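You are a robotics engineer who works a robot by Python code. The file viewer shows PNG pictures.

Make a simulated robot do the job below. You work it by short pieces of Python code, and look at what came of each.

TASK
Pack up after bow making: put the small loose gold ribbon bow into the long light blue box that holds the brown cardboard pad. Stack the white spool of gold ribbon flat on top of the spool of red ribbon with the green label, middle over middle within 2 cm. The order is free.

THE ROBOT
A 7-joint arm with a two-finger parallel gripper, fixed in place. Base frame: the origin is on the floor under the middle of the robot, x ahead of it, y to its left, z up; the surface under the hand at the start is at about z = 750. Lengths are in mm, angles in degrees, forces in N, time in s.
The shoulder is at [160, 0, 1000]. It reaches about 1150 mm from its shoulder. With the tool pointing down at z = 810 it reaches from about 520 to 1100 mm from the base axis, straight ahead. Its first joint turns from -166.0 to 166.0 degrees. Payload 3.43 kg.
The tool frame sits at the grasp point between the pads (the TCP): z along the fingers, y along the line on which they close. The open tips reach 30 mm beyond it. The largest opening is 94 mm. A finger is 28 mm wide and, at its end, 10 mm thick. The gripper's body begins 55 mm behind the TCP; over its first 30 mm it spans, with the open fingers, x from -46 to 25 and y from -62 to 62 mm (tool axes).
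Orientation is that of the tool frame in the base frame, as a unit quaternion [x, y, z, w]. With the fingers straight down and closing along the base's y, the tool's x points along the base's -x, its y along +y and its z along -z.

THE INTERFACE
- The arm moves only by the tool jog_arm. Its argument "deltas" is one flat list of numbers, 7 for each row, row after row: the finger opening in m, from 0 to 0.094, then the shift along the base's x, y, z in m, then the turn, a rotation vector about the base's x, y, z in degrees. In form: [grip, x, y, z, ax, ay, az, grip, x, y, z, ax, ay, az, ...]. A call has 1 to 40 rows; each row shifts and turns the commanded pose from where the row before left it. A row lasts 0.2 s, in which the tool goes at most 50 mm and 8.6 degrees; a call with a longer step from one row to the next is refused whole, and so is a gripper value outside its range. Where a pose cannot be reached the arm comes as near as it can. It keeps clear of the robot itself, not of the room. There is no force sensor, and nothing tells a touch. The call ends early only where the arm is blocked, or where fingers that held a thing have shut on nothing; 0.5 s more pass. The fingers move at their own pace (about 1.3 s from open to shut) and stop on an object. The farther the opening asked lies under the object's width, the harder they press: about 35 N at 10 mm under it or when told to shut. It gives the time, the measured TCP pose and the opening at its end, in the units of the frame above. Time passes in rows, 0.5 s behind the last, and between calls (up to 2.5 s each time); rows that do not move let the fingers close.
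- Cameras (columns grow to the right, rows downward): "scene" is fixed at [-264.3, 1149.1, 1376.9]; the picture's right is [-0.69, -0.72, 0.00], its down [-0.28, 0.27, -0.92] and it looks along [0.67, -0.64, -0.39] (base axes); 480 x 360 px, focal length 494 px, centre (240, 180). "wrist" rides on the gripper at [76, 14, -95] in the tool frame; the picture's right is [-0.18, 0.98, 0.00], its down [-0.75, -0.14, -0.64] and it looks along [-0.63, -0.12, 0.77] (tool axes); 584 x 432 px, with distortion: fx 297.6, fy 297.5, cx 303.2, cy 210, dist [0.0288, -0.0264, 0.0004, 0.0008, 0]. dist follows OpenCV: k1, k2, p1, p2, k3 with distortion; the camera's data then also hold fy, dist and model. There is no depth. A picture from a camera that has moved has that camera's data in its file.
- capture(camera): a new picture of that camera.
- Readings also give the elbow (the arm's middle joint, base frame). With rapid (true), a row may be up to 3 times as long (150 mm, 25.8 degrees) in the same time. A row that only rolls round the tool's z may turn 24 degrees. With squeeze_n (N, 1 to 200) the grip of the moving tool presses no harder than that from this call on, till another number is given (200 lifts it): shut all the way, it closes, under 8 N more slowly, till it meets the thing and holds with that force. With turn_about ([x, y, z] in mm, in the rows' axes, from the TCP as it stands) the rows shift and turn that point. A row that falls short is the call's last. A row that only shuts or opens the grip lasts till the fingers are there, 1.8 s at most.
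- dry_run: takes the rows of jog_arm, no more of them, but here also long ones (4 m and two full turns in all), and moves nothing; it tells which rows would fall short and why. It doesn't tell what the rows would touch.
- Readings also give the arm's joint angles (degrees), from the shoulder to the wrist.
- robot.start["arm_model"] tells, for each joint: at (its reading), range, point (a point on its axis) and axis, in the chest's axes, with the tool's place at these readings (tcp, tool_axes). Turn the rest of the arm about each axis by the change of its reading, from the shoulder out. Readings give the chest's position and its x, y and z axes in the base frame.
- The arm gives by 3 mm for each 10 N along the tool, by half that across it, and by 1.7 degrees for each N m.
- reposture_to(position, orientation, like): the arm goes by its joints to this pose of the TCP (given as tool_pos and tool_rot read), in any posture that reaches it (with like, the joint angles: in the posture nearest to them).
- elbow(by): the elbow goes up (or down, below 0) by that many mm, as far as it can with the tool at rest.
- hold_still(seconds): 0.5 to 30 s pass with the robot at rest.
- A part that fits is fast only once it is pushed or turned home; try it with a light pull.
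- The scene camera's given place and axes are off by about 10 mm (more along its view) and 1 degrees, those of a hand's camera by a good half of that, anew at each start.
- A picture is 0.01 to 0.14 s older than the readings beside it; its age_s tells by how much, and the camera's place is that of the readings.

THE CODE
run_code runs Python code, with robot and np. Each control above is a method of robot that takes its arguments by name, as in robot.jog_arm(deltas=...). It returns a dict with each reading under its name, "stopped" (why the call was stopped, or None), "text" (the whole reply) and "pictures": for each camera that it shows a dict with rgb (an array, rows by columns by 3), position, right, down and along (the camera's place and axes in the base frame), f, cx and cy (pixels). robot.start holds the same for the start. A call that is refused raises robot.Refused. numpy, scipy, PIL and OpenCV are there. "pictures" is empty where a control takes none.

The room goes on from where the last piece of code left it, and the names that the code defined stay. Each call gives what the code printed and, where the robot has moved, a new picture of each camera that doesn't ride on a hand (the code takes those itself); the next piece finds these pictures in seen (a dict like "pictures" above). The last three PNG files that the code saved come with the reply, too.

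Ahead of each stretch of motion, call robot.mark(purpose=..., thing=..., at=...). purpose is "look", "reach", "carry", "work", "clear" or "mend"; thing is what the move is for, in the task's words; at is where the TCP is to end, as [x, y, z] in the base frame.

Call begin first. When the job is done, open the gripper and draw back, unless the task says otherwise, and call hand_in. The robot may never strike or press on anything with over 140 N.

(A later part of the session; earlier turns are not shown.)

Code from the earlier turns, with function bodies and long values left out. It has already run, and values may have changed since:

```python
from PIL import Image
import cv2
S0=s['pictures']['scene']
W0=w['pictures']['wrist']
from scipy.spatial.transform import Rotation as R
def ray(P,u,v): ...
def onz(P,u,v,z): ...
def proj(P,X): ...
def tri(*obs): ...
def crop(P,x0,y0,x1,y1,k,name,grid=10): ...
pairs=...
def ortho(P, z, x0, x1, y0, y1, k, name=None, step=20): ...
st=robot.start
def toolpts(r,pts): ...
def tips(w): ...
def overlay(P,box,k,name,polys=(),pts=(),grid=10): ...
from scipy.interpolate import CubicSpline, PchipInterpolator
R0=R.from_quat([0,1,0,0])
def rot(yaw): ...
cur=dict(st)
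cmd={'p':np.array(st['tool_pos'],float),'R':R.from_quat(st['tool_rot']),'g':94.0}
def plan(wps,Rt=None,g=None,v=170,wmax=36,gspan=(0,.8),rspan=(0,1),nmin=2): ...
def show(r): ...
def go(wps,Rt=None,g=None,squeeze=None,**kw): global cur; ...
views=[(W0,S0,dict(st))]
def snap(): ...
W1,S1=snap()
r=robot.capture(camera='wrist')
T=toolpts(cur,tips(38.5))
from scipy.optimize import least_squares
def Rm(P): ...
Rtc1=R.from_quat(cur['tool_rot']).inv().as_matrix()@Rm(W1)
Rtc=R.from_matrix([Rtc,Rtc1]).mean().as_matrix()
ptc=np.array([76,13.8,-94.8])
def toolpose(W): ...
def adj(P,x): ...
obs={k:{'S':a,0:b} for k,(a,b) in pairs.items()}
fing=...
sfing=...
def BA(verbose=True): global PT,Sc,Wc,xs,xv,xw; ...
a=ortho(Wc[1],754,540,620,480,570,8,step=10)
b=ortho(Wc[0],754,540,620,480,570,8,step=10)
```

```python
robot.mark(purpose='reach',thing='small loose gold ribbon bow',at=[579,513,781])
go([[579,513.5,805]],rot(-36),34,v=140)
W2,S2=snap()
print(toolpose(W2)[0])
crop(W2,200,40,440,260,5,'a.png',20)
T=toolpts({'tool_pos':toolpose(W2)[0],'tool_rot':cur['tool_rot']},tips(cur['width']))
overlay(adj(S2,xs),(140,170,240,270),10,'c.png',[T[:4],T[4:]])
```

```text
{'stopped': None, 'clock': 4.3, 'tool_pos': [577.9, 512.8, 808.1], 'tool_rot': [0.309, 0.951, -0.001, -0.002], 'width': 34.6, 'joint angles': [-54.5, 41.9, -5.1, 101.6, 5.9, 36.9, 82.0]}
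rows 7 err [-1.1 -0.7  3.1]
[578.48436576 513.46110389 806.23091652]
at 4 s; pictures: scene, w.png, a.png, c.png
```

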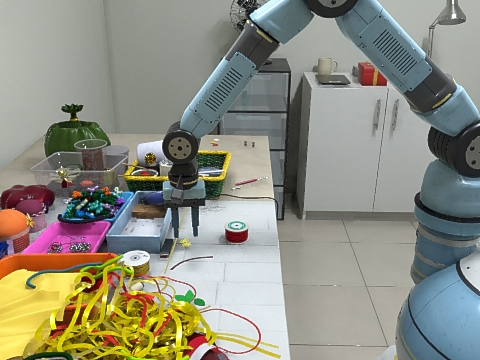

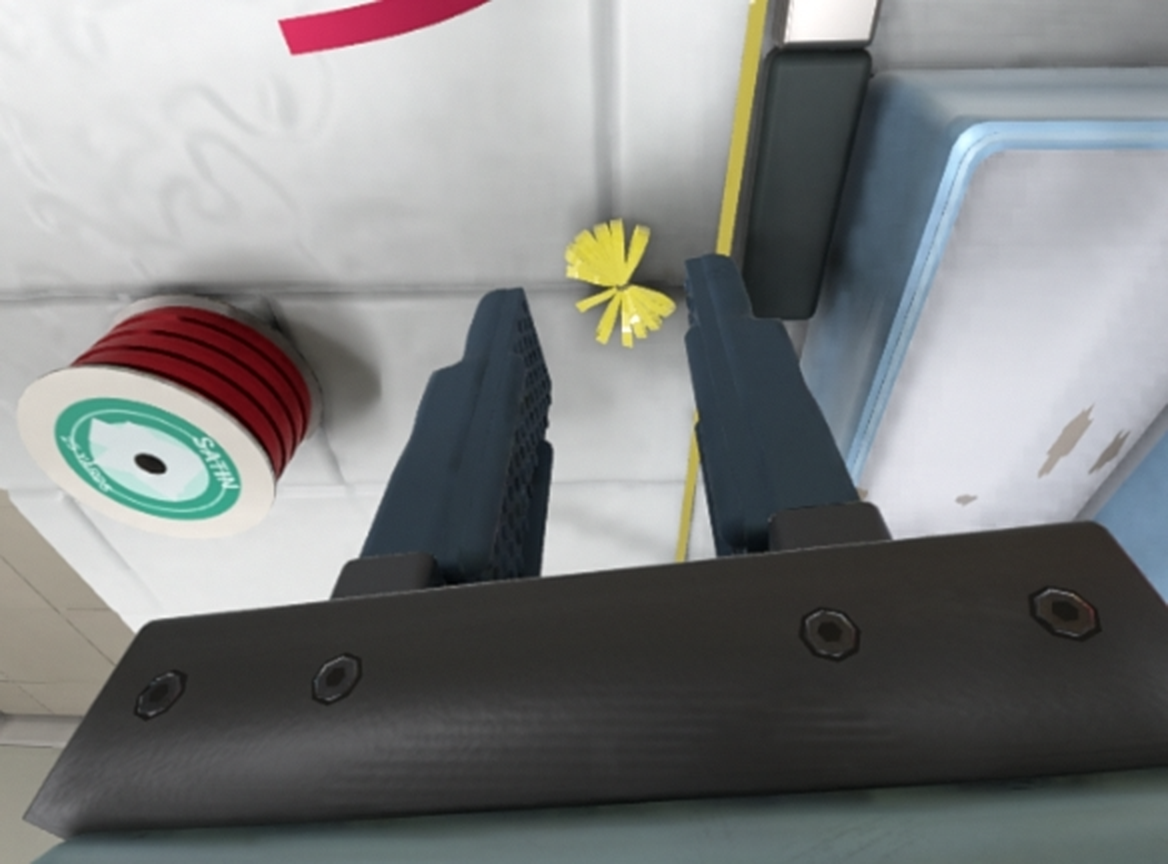

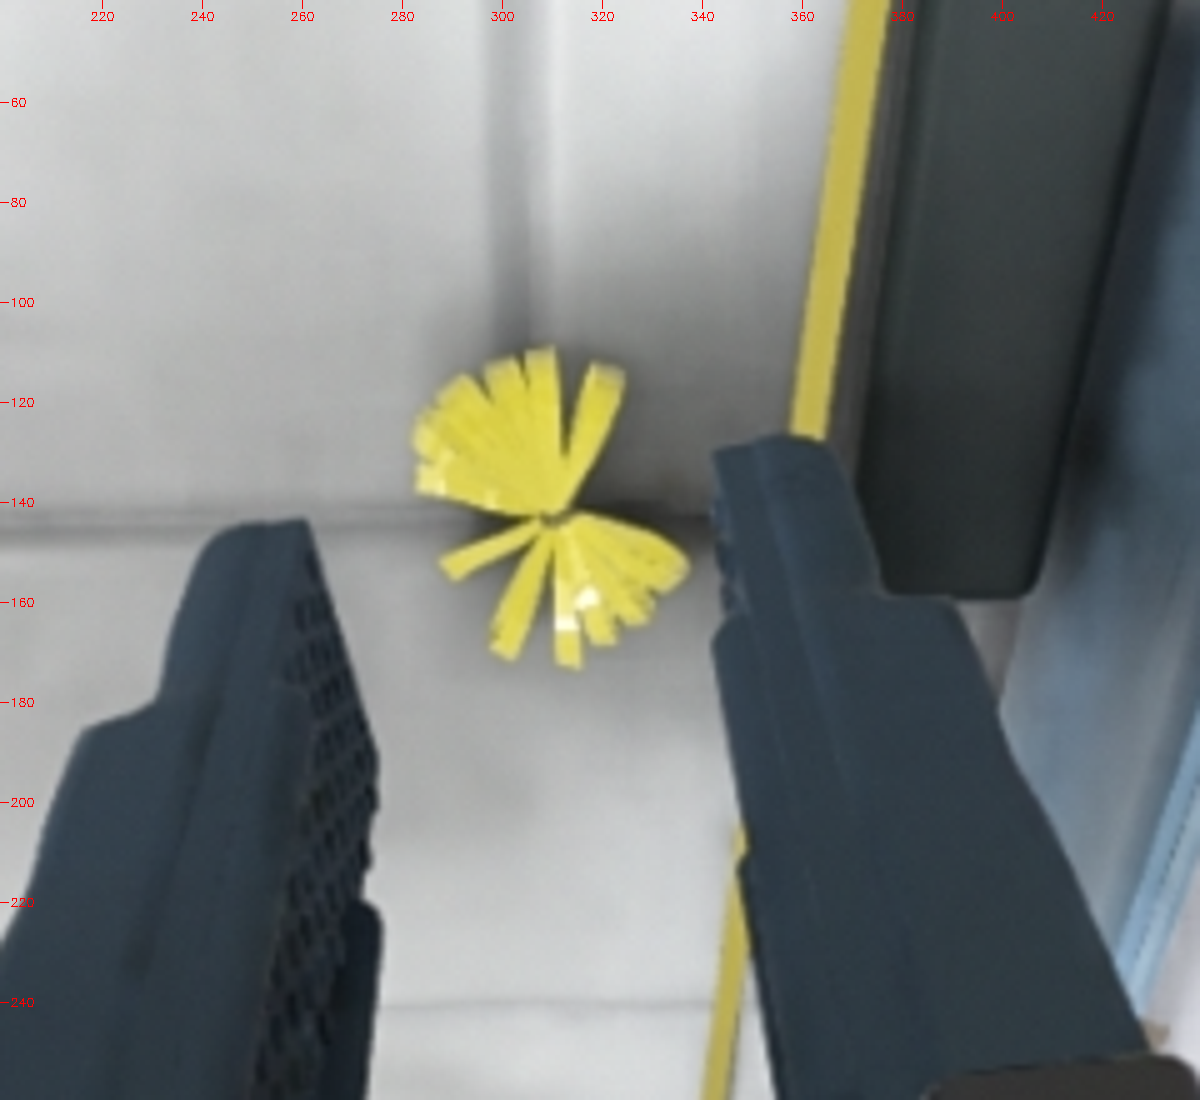

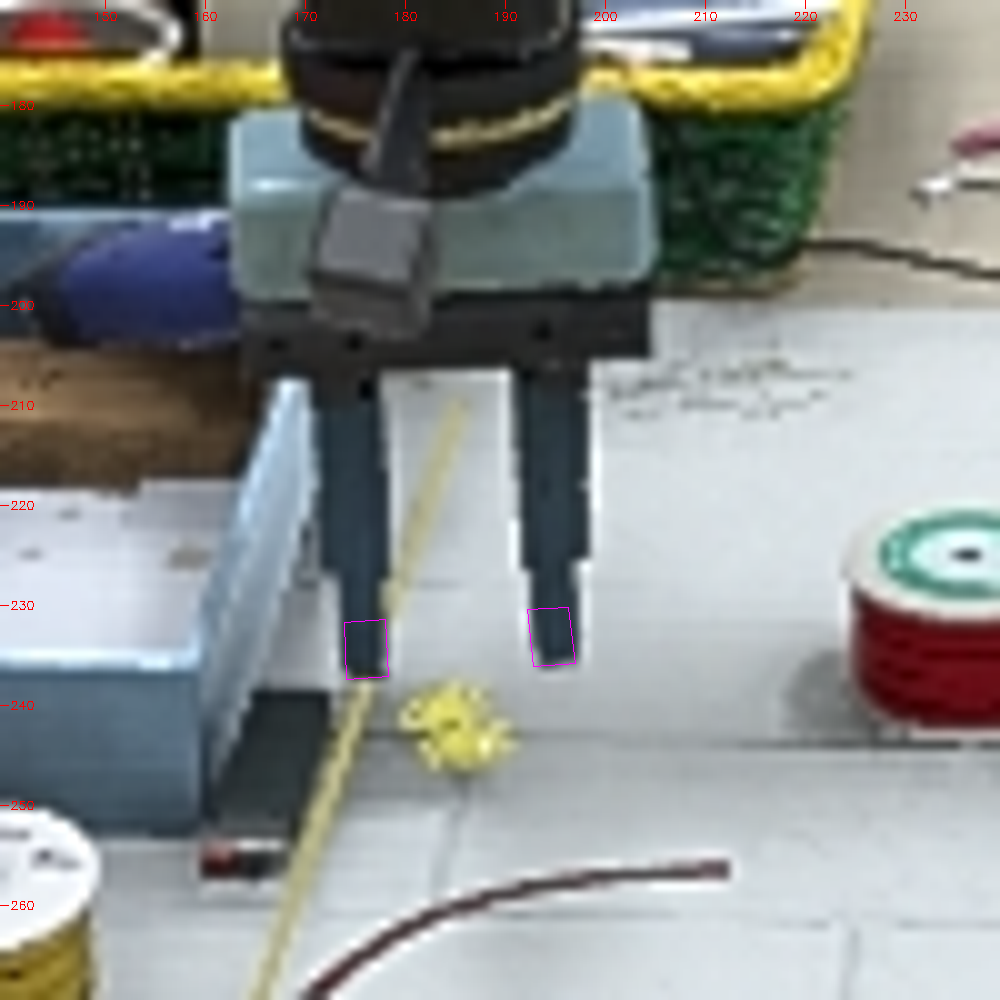

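```python
obs['red'][2]=(75.2,231.3);obs['bow'][2]=(310.7,143.2);obs['st2'][2]=(482.8,249.3);obs['st1'][2]=(533.5,220);obs['st4'][2]=(554.5,225.5)
obs['tail1']={1:(298,84.2),2:(289,153.8),0:(430.2,57.8)}
sfing+= [(2,[14,22.5,30],(176.2,237.5)),(2,[14,-22.5,30],(194.9,236.1))]
fing+=[(34.4,-1,14,(260.5,143.3)),(34.4,-1,-14,(275,192)),(34.4,1,14,(342,129.7))]
BA()
ims=[ortho(Wc[i],749,530,630,470,570,5,step=10) for i in (0,1,2)]
ims2=[ortho(Wc[i],755,530,630,470,570,5,step=10) for i in (0,1,2)]
Image.fromarray(np.vstack([np.hstack(ims),np.hstack(ims2)])).save('a.png')
def gray(P,z,box,k=2):
    a=ortho(P,z,*box,k,step=10000).astype('f').mean(2); return (cv2.GaussianBlur(a,(0,0),1.5)-cv2.GaussianBlur(a,(0,0),7))[8:-8,8:-8]
def sweep(i,j,box,zs):
    c=[np.corrcoef(gray(Wc[i],z,box).ravel(),gray(Wc[j],z,box).ravel())[0,1] for z in zs]; return zs[int(np.argmax(c))],round(max(c),2)
zs=np.arange(738,762,.5)
print(sweep(1,2,(470,540,450,510),zs),sweep(0,2,(520,562,450,560),zs),sweep(0,1,(520,562,450,560),zs),sweep(1,2,(520,562,450,560),zs),sweep(1,2,(690,750,555,592),zs))
```

```text
cost 25.67665228816689 xw [-1.48  0.64  5.83 -0.19  0.24 -0.15] xs [ 3.2   3.58  4.54 -0.55  0.39 -0.15] fz [-0.37  1.03 -0.12]
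red [516.  403.6 784.2] [0.9 1.1 1.4] [0.2, 0.7, 0.8, 0.3]
bow [581.  513.9 753. ] [1.  0.9 1.9] [0.5, 0.5, 1.1, 0.4]
stick [724.3 399.9 749. ] [2.2 1.6 2.6] [0.3, 0.2, 0.4]
boxA [586.2 585.2 796.7] [1.1 0.9 1.9] [0.6, 0.5, 0.6]
boxC [834.  483.9 795.2] [3.2 1.7 2.8] [0.1, 0.1]
glue [623.5 445.9 840.7] [1.2 1.  1.6] [0.5, 0.3, 0.2]
sw [724.1 469.7 820.2] [2.3 1.3 2.3] [0.1, 0.1]
lighter [567.2 595.  755.7] [1.3 1.3 2. ] [0.2, 0.2]
paper [598.2 176.7 745.8] [1.9 2.6 2.7] [0.1, 0.2, 0.1]
spot [743.3 399.  747.5] [2.4 1.7 2.7] [0.2, 0.5, 0.3]
st1 [723.9 573.9 752.4] [2.4 1.  2.4] [0.3, 0.2, 0.3]
st2 [727.8 538.6 751.7] [2.6 1.1 2.5] [0.1, 0.2, 0.1]
st3 [763.5 541.4 750.6] [3.4 1.5 3.4] [0.1, 0.1]
st4 [739.4 581.7 751.9] [2.5 1.1 2.4] [0.3, 0.1, 0.2]
boxB [670.2 671.3 797.1] [1.7 1.2 2.2] [0.1, 0.2]
tail1 [575.4 503.1 757.6] [1. 1. 2.] [2.1, 0.4, 8.7]
(np.float64(749.0), np.float64(-0.01)) (np.float64(747.0), np.float64(0.13)) (np.float64(746.5), np.float64(-0.0)) (np.float64(749.0), np.float64(-0.0)) (np.float64(750.5), np.float64(0.98))
at 4 s; pictures: a.png
```

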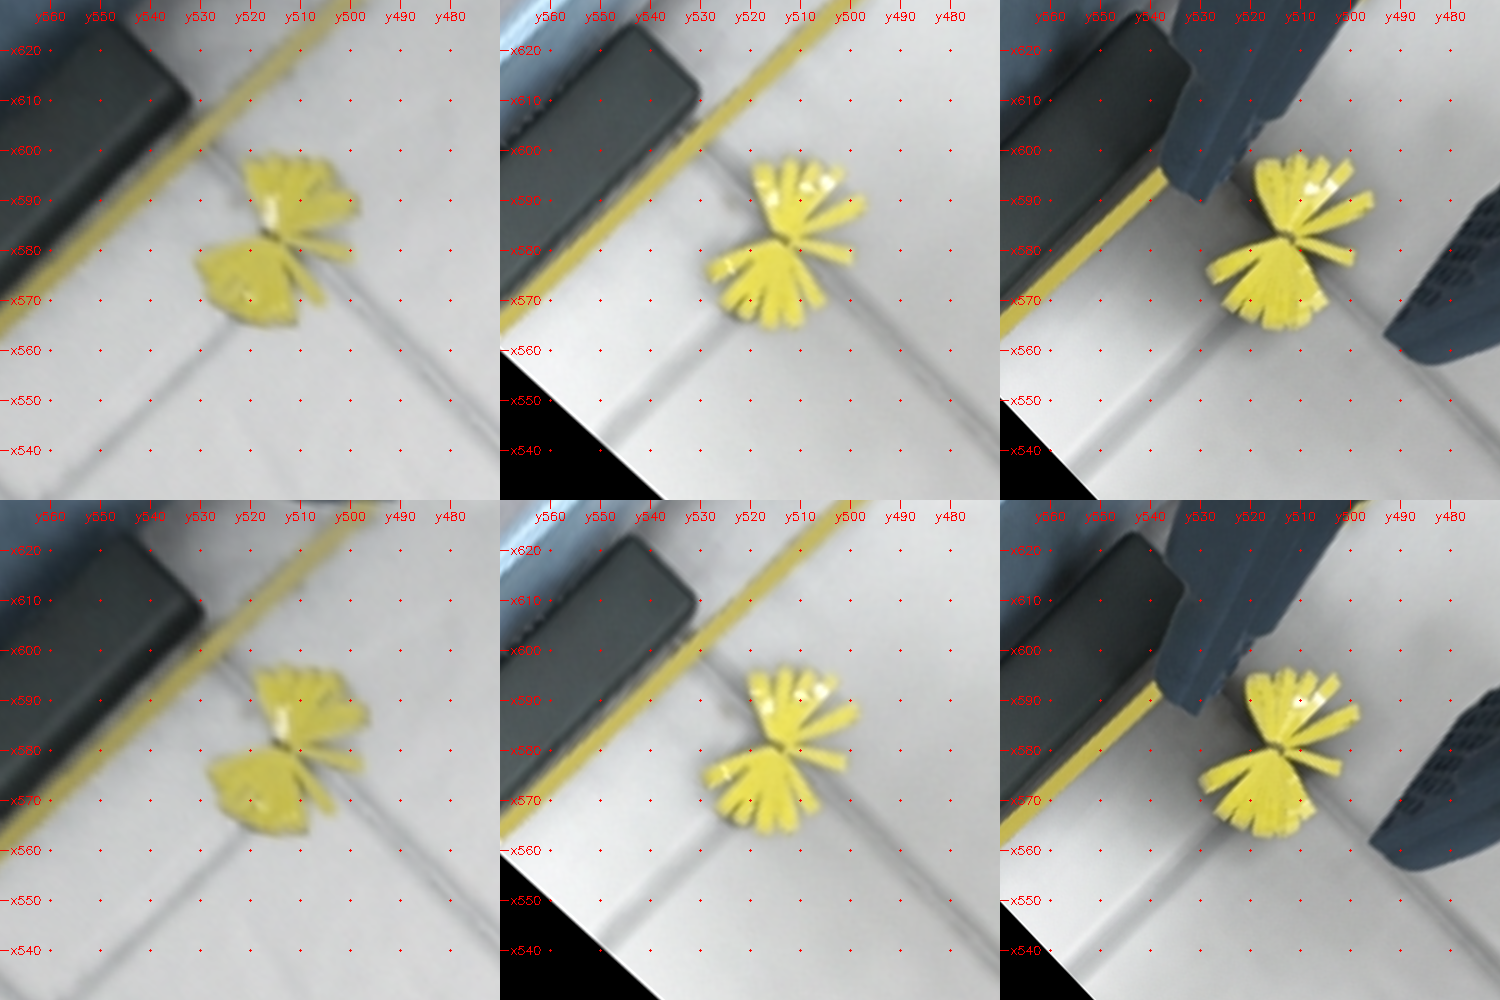

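```python
obs['tail1'][0]=(424.3,68.5)
go([[580.3,513,780]],v=70)
W3,S3=snap(); print(toolpose(W3)[0])
crop(W3,200,60,440,280,4,'a.png',20)
def grip(g,sq=None):
    global cur
    cur=robot.jog_arm(deltas=[g/1000,0,0,0,0,0,0],**({} if sq is None else {'squeeze_n':sq})); cmd['g']=g; show(cur)
if cur['stopped'] is None and abs(toolpose(W3)[0][2]-781)<2:
    grip(0,8)
    W4,S4=snap(); print(toolpose(W4)[0]); crop(S4,140,190,240,280,8,'c.png')
```

```text
{'stopped': None, 'clock': 5.5, 'tool_pos': [579.2, 513.5, 781.7], 'tool_rot': [0.309, 0.951, -0.001, -0.002], 'width': 34.6, 'joint angles': [-54.3, 44.1, -4.9, 101.5, 6.2, 34.7, 81.7]}
rows 3 err [-1.1  0.5  1.7]
[578.76841538 512.96717409 781.81225584]
{'stopped': None, 'clock': 7.1, 'tool_pos': [579.4, 513.0, 784.5], 'tool_rot': [0.308, 0.951, -0.002, 0.001], 'width': 19.5, 'joint angles': [-54.6, 44.0, -5.1, 101.5, 6.0, 34.9, 81.9]}
[578.62871473 512.26173021 784.07208062]
at 7 s; pictures: scene, a.png, w.png, c.png
```

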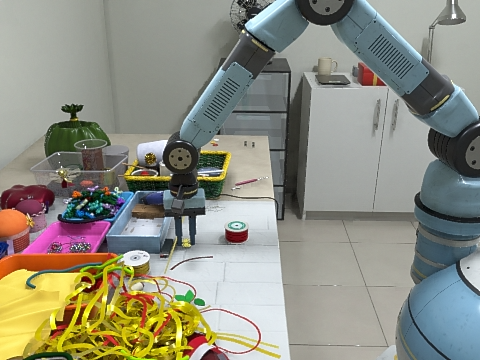

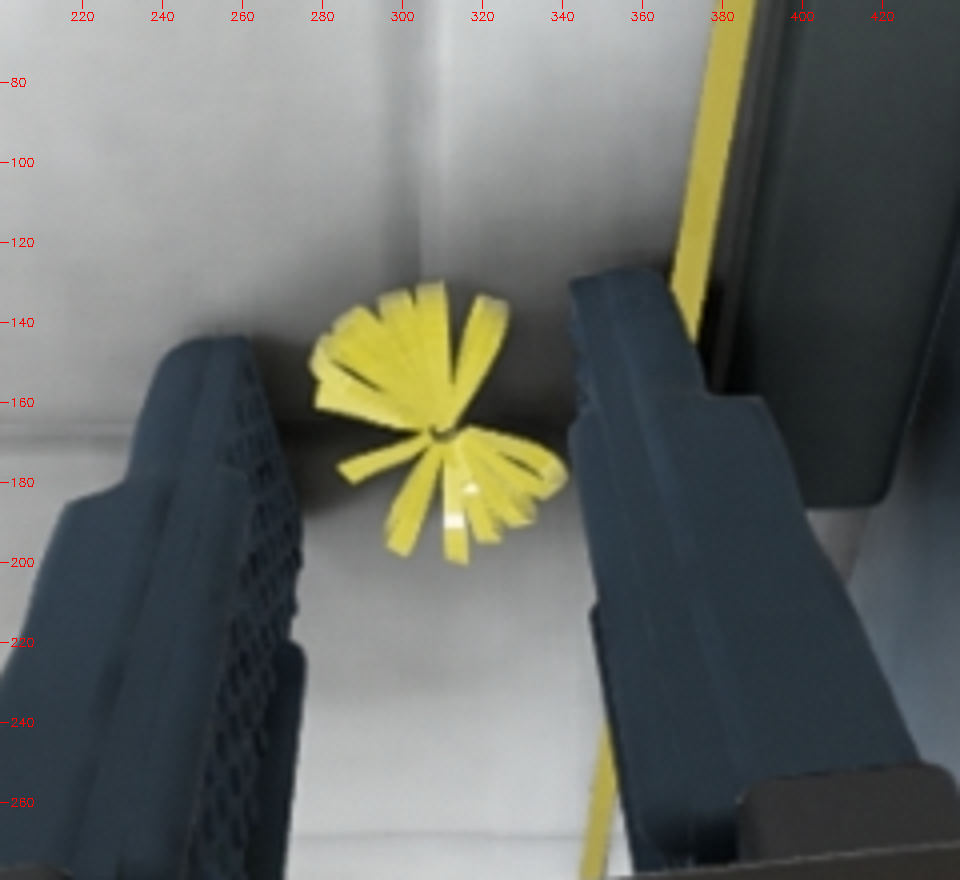

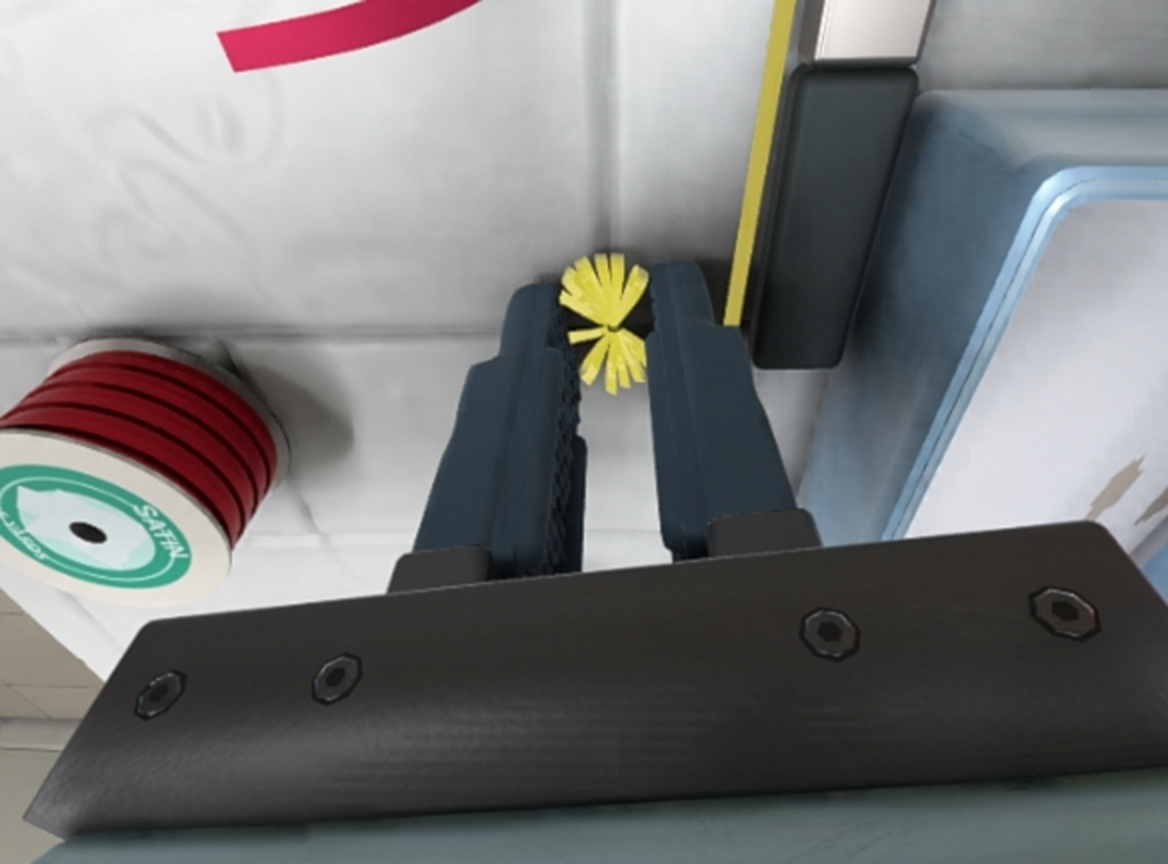

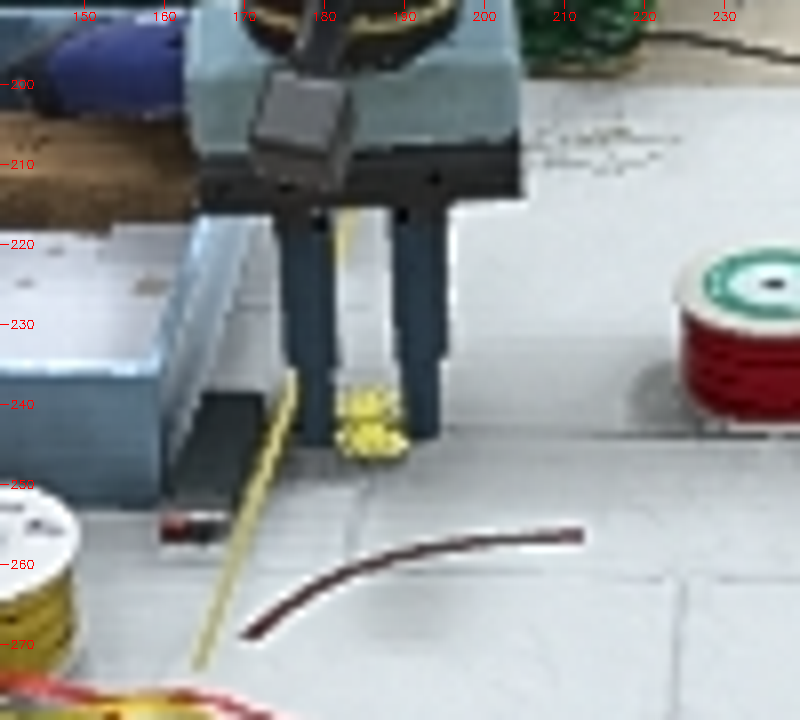

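```python
crop(W4,250,100,370,220,9,'a.png',10)
obs['bow'][3]=(310.3,168.3); obs['red'][4]=(43.2,265.7)
crop(W3,0,200,120,320,6,'b.png',10)
print(cur['text'])
r=robot.capture(camera='wrist')['pictures']['wrist']; print(toolpose(r)[0])
BA()
```

```text
clock: 7.1
tool_pos: [579.4, 513.0, 784.5]
tool_rot: [0.308, 0.951, -0.002, 0.001]
width: 19.5
joint angles: [-54.6, 44.0, -5.1, 101.5, 6.0, 34.9, 81.9]
elbow: [378.6, 304.0, 1329.7]
joints allow a turn about the tool's z of: [130.0, -310.0]
chest position: [159.9, -0.9, 998.7]
chest axes: [[1.0, 0.0, -0.0005], [0.0, 1.0, 0.0], [0.0005, 0.0, 1.0]]
[578.62871473 512.26173021 784.07208062]
cost 9.821292435471179 xw [-1.5   0.48  6.36 -0.17  0.26 -0.19] xs [ 3.06  3.68  7.82 -0.54  0.39 -0.19] fz [-0.4   0.94  0.08]
red [516.1 403.8 785.2] [0.8 1.1 1.3] [0.1, 0.6, 0.9, 0.5, 0.6]
bow [580.7 513.7 754. ] [0.9 0.8 1.8] [0.6, 0.3, 1.1, 0.4, 0.3]
stick [723.4 400.2 749.8] [2.2 1.6 2.6] [0.3, 0.1, 0.3]
boxA [585.8 584.6 797.3] [1.  0.8 1.9] [0.4, 0.5, 0.5]
boxC [832.6 484.1 795.6] [3.2 1.6 2.7] [0.1, 0.1]
glue [623.  446.  841.1] [1.1 0.9 1.6] [0.4, 0.2, 0.2]
sw [723.2 469.8 820.6] [2.2 1.3 2.3] [0.2, 0.2]
lighter [566.7 594.6 756.3] [1.2 1.3 2. ] [0.1, 0.1]
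paper [598.  177.6 746.5] [1.8 2.5 2.7] [0.2, 0.2, 0.2]
spot [742.3 399.3 748.4] [2.4 1.7 2.7] [0.2, 0.4, 0.2]
st1 [723.3 573.4 752.8] [2.3 1.  2.4] [0.3, 0.2, 0.3]
st2 [727.2 538.2 752.1] [2.6 1.1 2.5] [0.0, 0.2, 0.1]
st3 [762.8 541.  750.9] [3.3 1.4 3.4] [0.1, 0.1]
st4 [738.7 581.2 752.3] [2.4 1.  2.3] [0.2, 0.1, 0.1]
boxB [669.8 670.6 797.3] [1.7 1.2 2.2] [0.1, 0.2]
tail1 [578.1 499.7 750.4] [0.9 0.9 2. ] [0.3, 0.2, 0.1]
at 7 s; pictures: a.png, b.png
```

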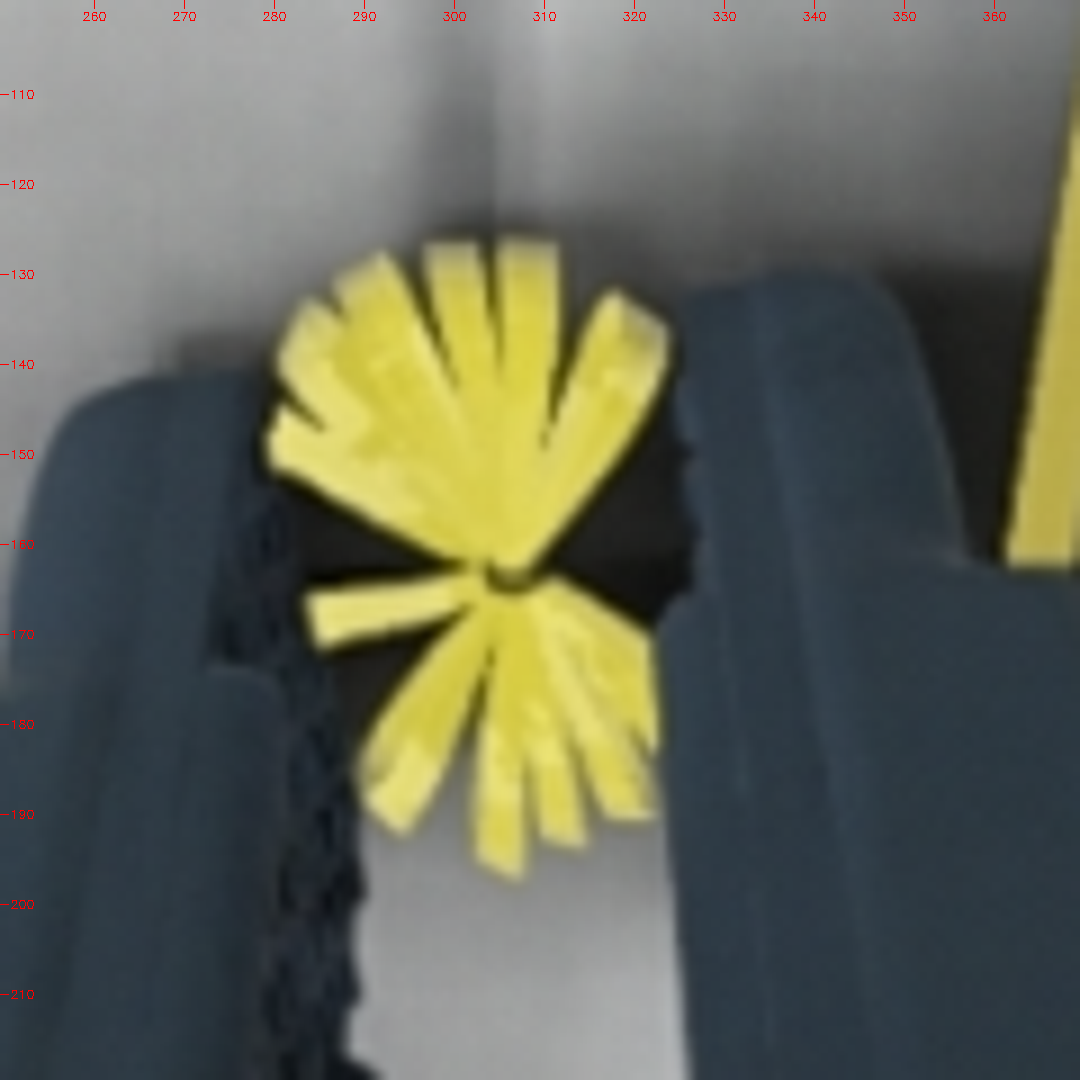

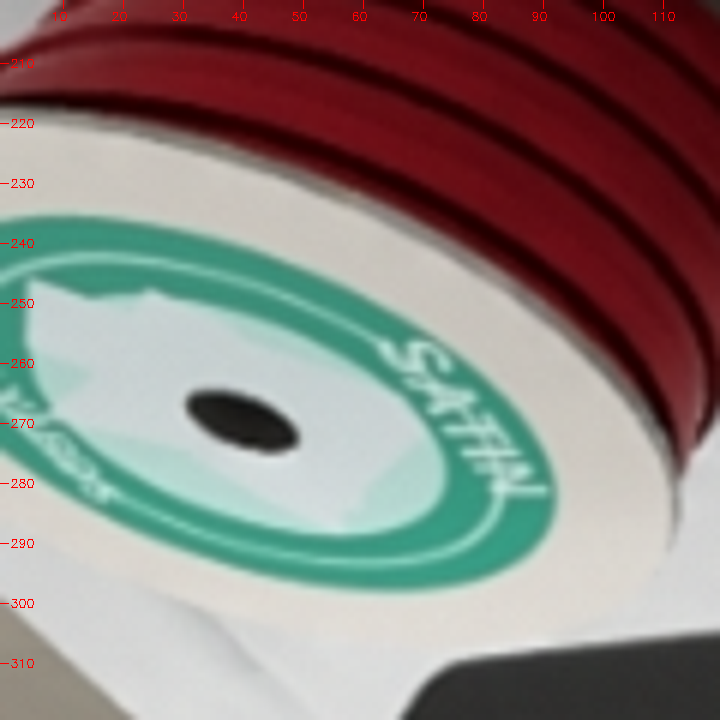

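```python
robot.mark(purpose='carry',thing='small loose gold ribbon bow',at=[660,595,787])
go([[580.3,513,812]],v=70)
W5,S5=snap(); print(toolpose(W5)[0])
crop(W5,250,100,370,220,7,'a.png',10);crop(S5,140,190,240,280,8,'c.png')
```

```text
{'stopped': 'stopped in row 4: the held thing left the tool; the commanded pose is now the measured one', 'clock': 8.0, 'tool_pos': [579.3, 512.9, 811.6], 'tool_rot': [0.308, 0.951, -0.002, 0.0], 'width': 7.3, 'joint angles': [-54.7, 41.6, -5.4, 101.5, 5.9, 37.4, 81.9]}
rows 4 err [-1.  -0.1 -0.4]
[579.96511843 513.43081071 810.63273984]
at 8 s; pictures: scene, w.png, a.png, c.png
```

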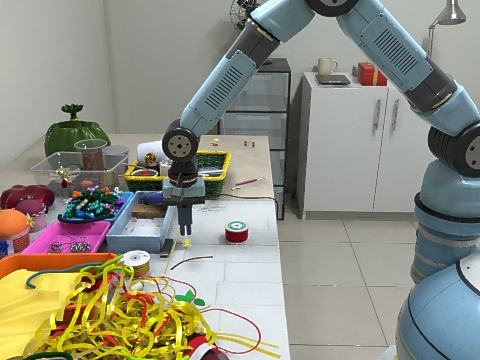

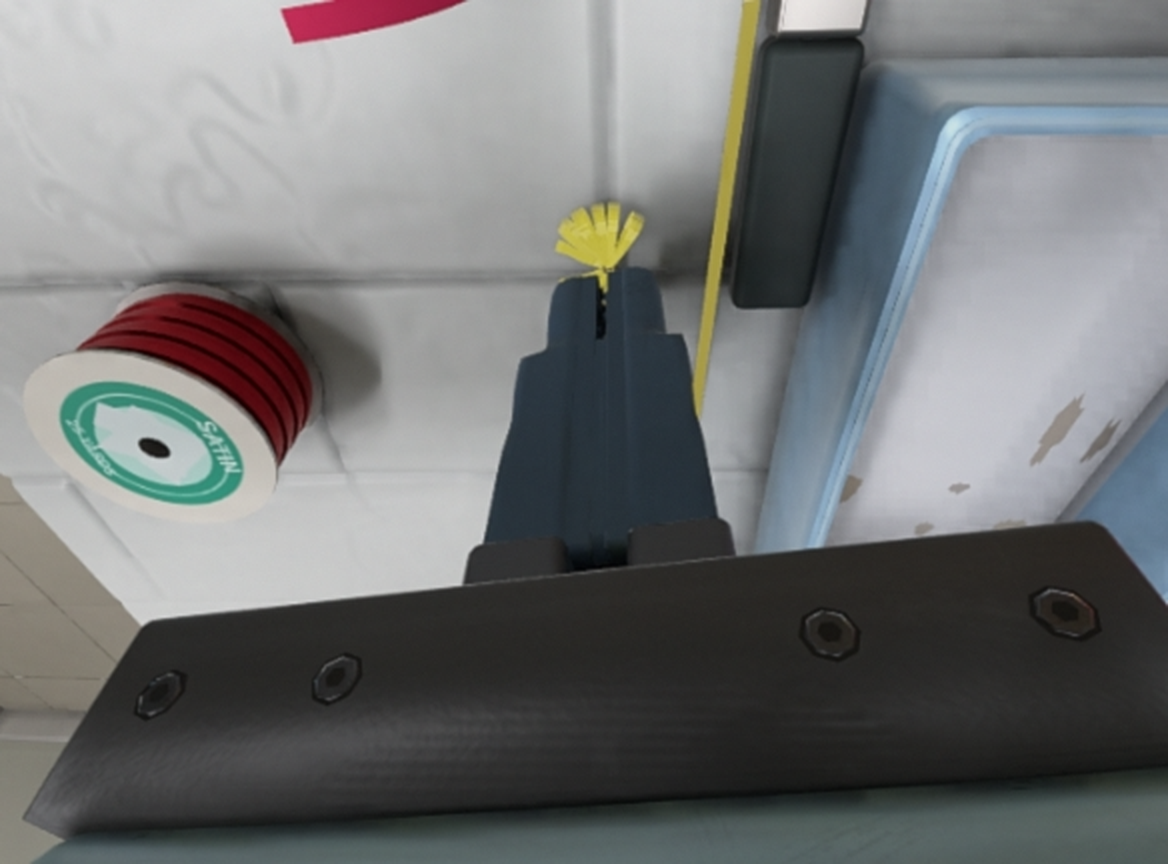

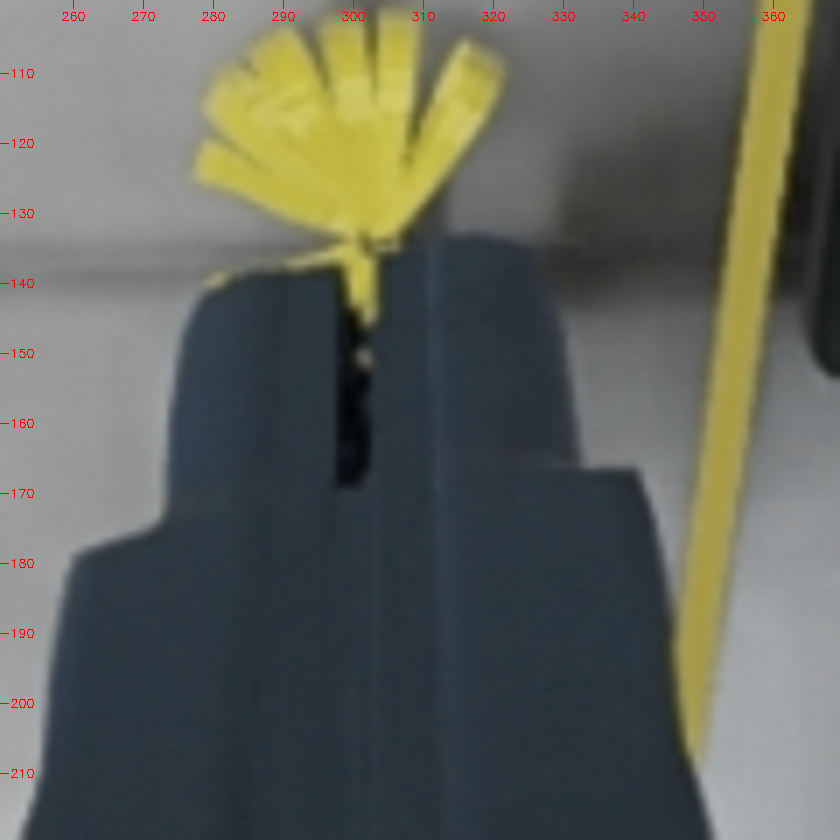

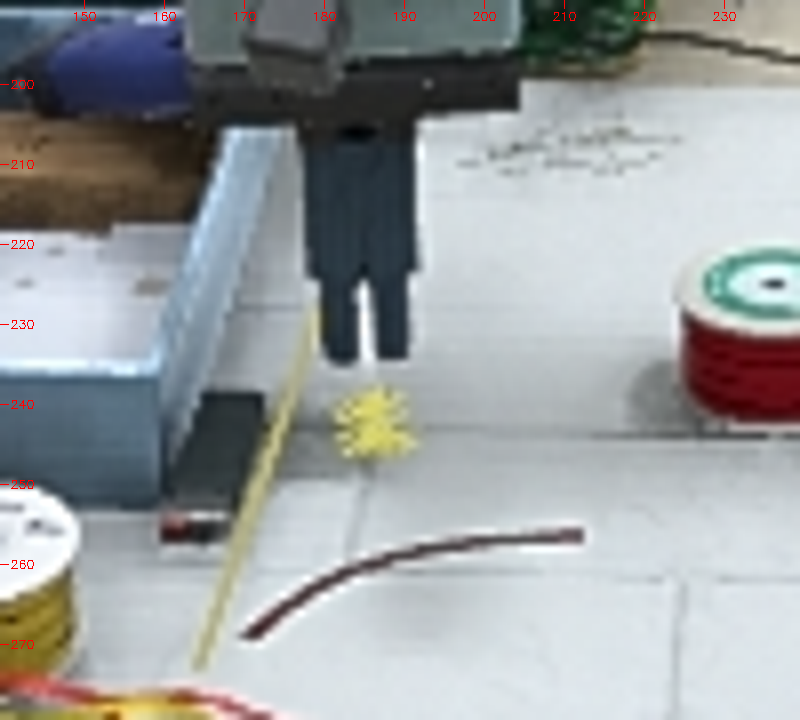

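```python
print(onz(adj(W5,xw),302.3,134.5,754), onz(adj(W4,xw),306.3,163.8,754))
cmd['p']=(np.array(cur['tool_pos'])+toolpose(W5)[0])/2
b=onz(adj(W5,xw),302.3,134.5,754)
robot.mark(purpose='mend',thing='small loose gold ribbon bow',at=[float(b[0]),float(b[1]),779])
go([[b[0],b[1],778.3]],g=32,v=28)
W6,S6=snap(); print(toolpose(W6)[0])
crop(W6,230,100,390,220,7,'a.png',10);crop(W6,0,200,120,320,6,'b.png',10)
```

```text
[577.60001081 513.05272947 754.        ] [578.95440989 511.92655518 754.        ]
{'stopped': None, 'clock': 9.9, 'tool_pos': [577.5, 513.0, 779.9], 'tool_rot': [0.308, 0.951, 0.0, -0.001], 'width': 31.9, 'joint angles': [-54.6, 44.2, -5.1, 101.7, 6.3, 34.4, 81.7]}
rows 8 err [-0.1 -0.1  1.6]
[577.46631386 513.99388966 780.17562258]
at 10 s; pictures: scene, w.png, a.png, b.png
```

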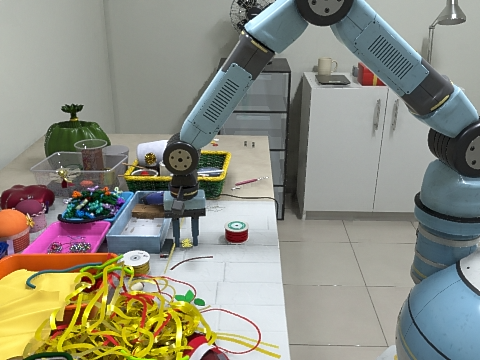

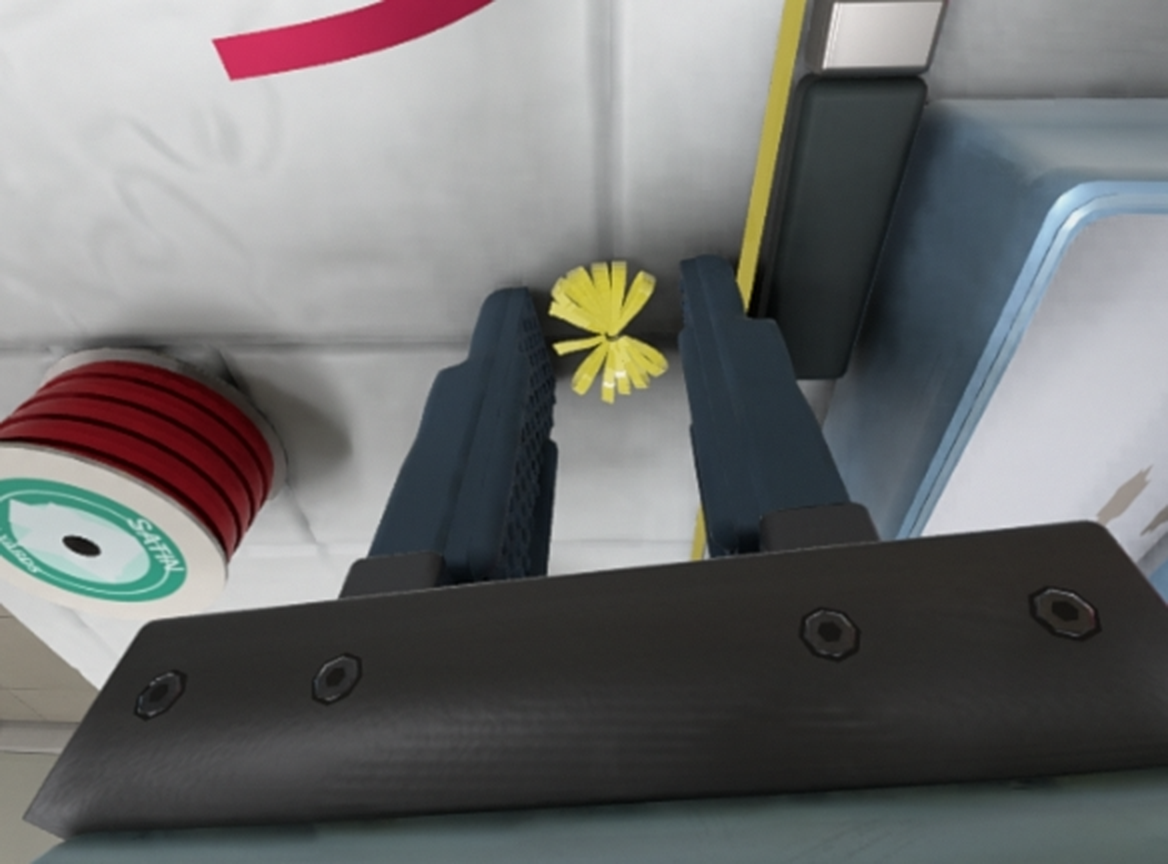

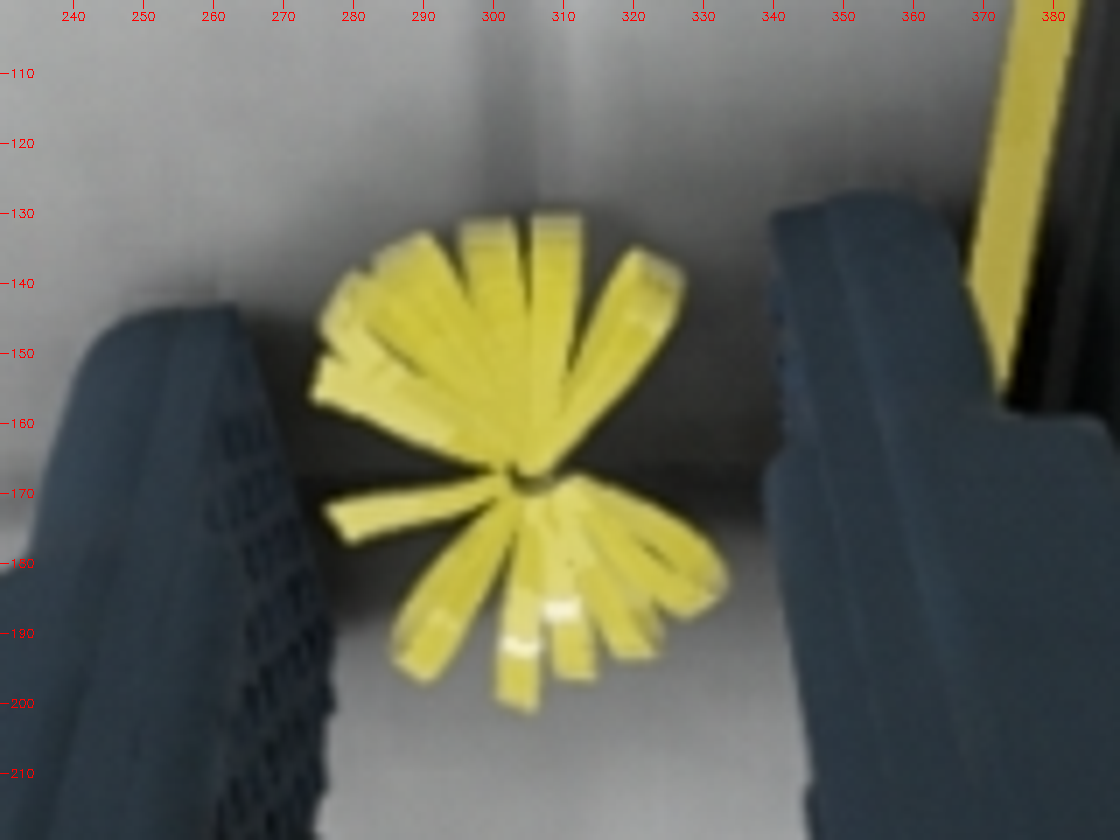

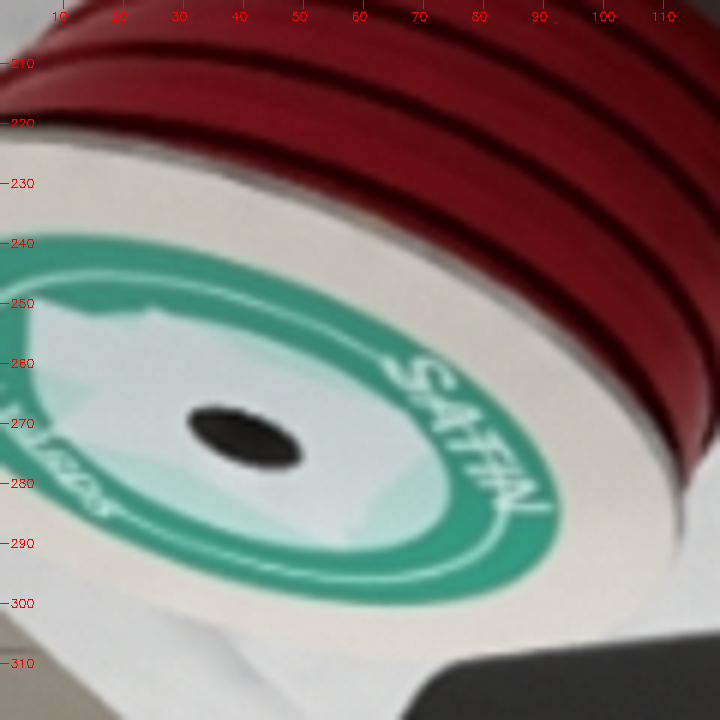

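```python
grip(0,3)
W7,S7=snap(); print(toolpose(W7)[0])
crop(W7,230,100,390,220,7,'a.png',10);crop(W7,0,200,120,320,6,'b.png',10)
```

```text
{'stopped': None, 'clock': 10.9, 'tool_pos': [577.4, 512.5, 780.0], 'tool_rot': [0.308, 0.951, 0.001, -0.001], 'width': 23.3, 'joint angles': [-54.6, 44.1, -5.1, 101.8, 6.3, 34.2, 81.6]}
[576.60578173 513.99618393 779.7943261 ]
at 11 s; pictures: scene, w.png, a.png, b.png
```

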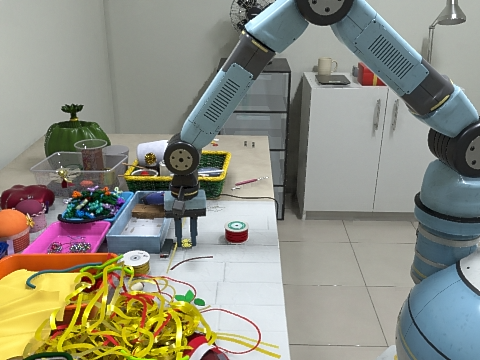

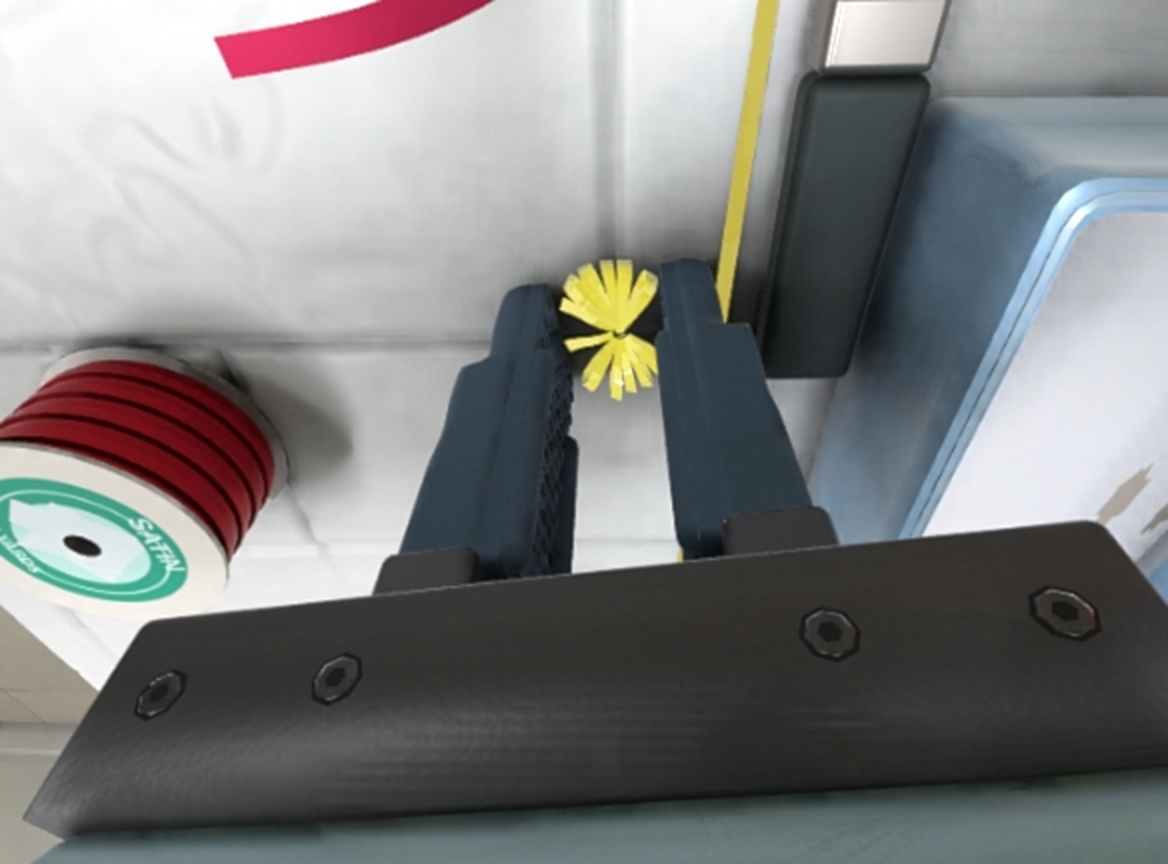

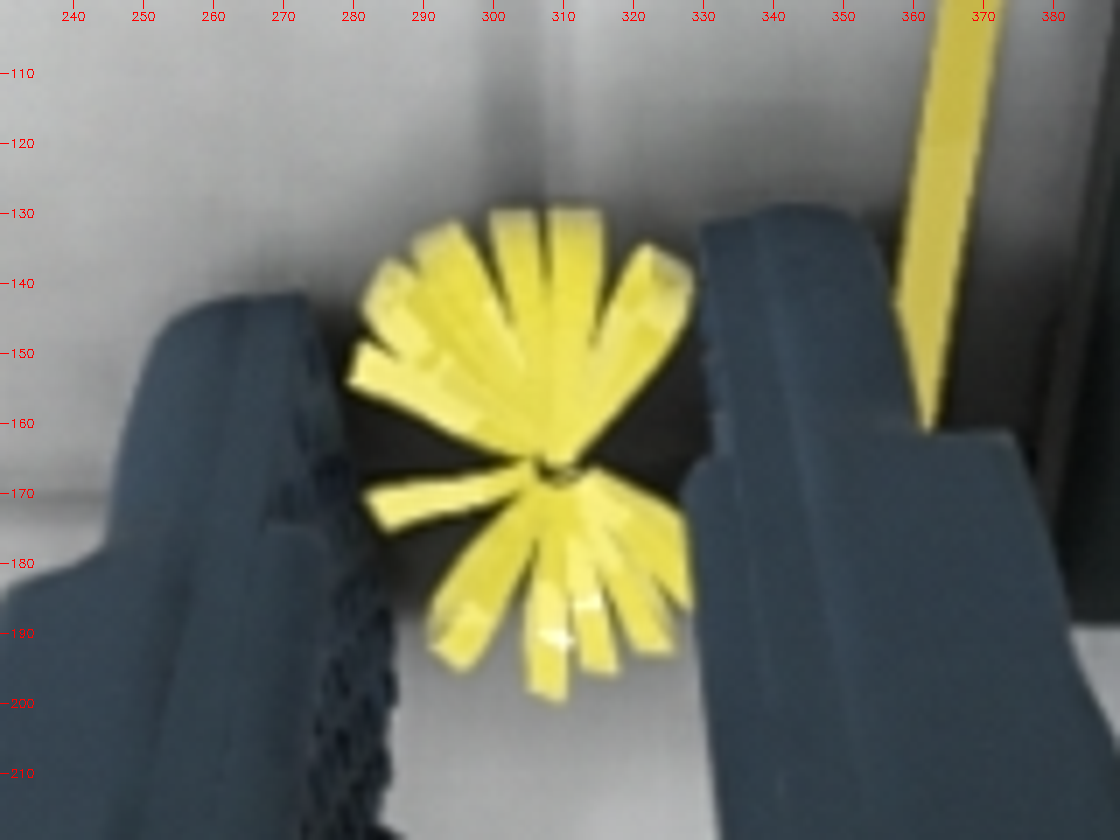

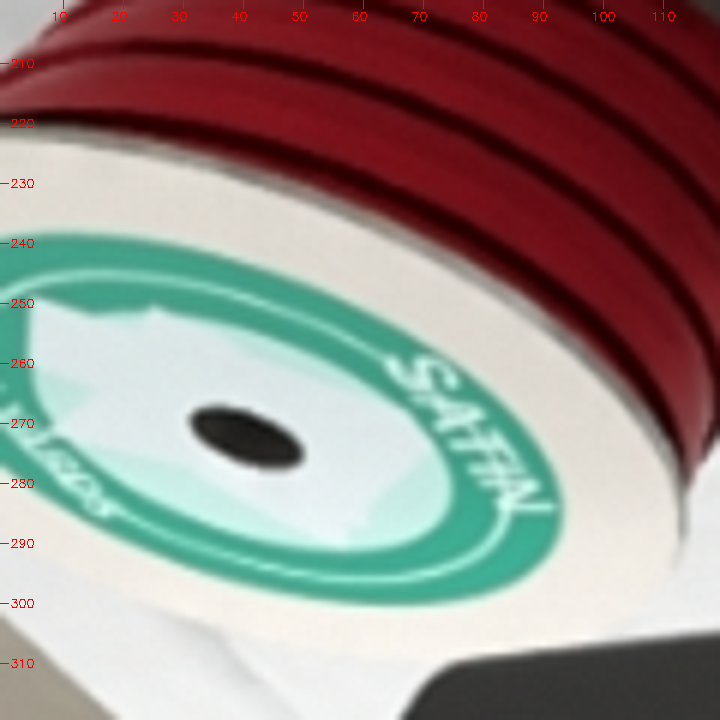

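```python
robot.mark(purpose='carry',thing='small loose gold ribbon bow',at=[660,595,784])
go([[cmd['p'][0],cmd['p'][1],808]],v=55)
W8,S8=snap(); print(toolpose(W8)[0])
crop(W8,230,100,390,220,7,'a.png',10);crop(S8,140,190,240,280,8,'c.png')
```

```text
{'stopped': 'stopped in row 4: the held thing left the tool; the commanded pose is now the measured one', 'clock': 11.9, 'tool_pos': [576.0, 511.6, 805.2], 'tool_rot': [0.308, 0.951, 0.001, 0.0], 'width': 14.3, 'joint angles': [-54.8, 41.9, -5.4, 102.0, 6.1, 36.3, 81.7]}
rows 4 err [-1.6 -1.5 -2.8]
[576.64713765 511.50262239 803.95968366]
at 12 s; pictures: scene, w.png, a.png, c.png
```

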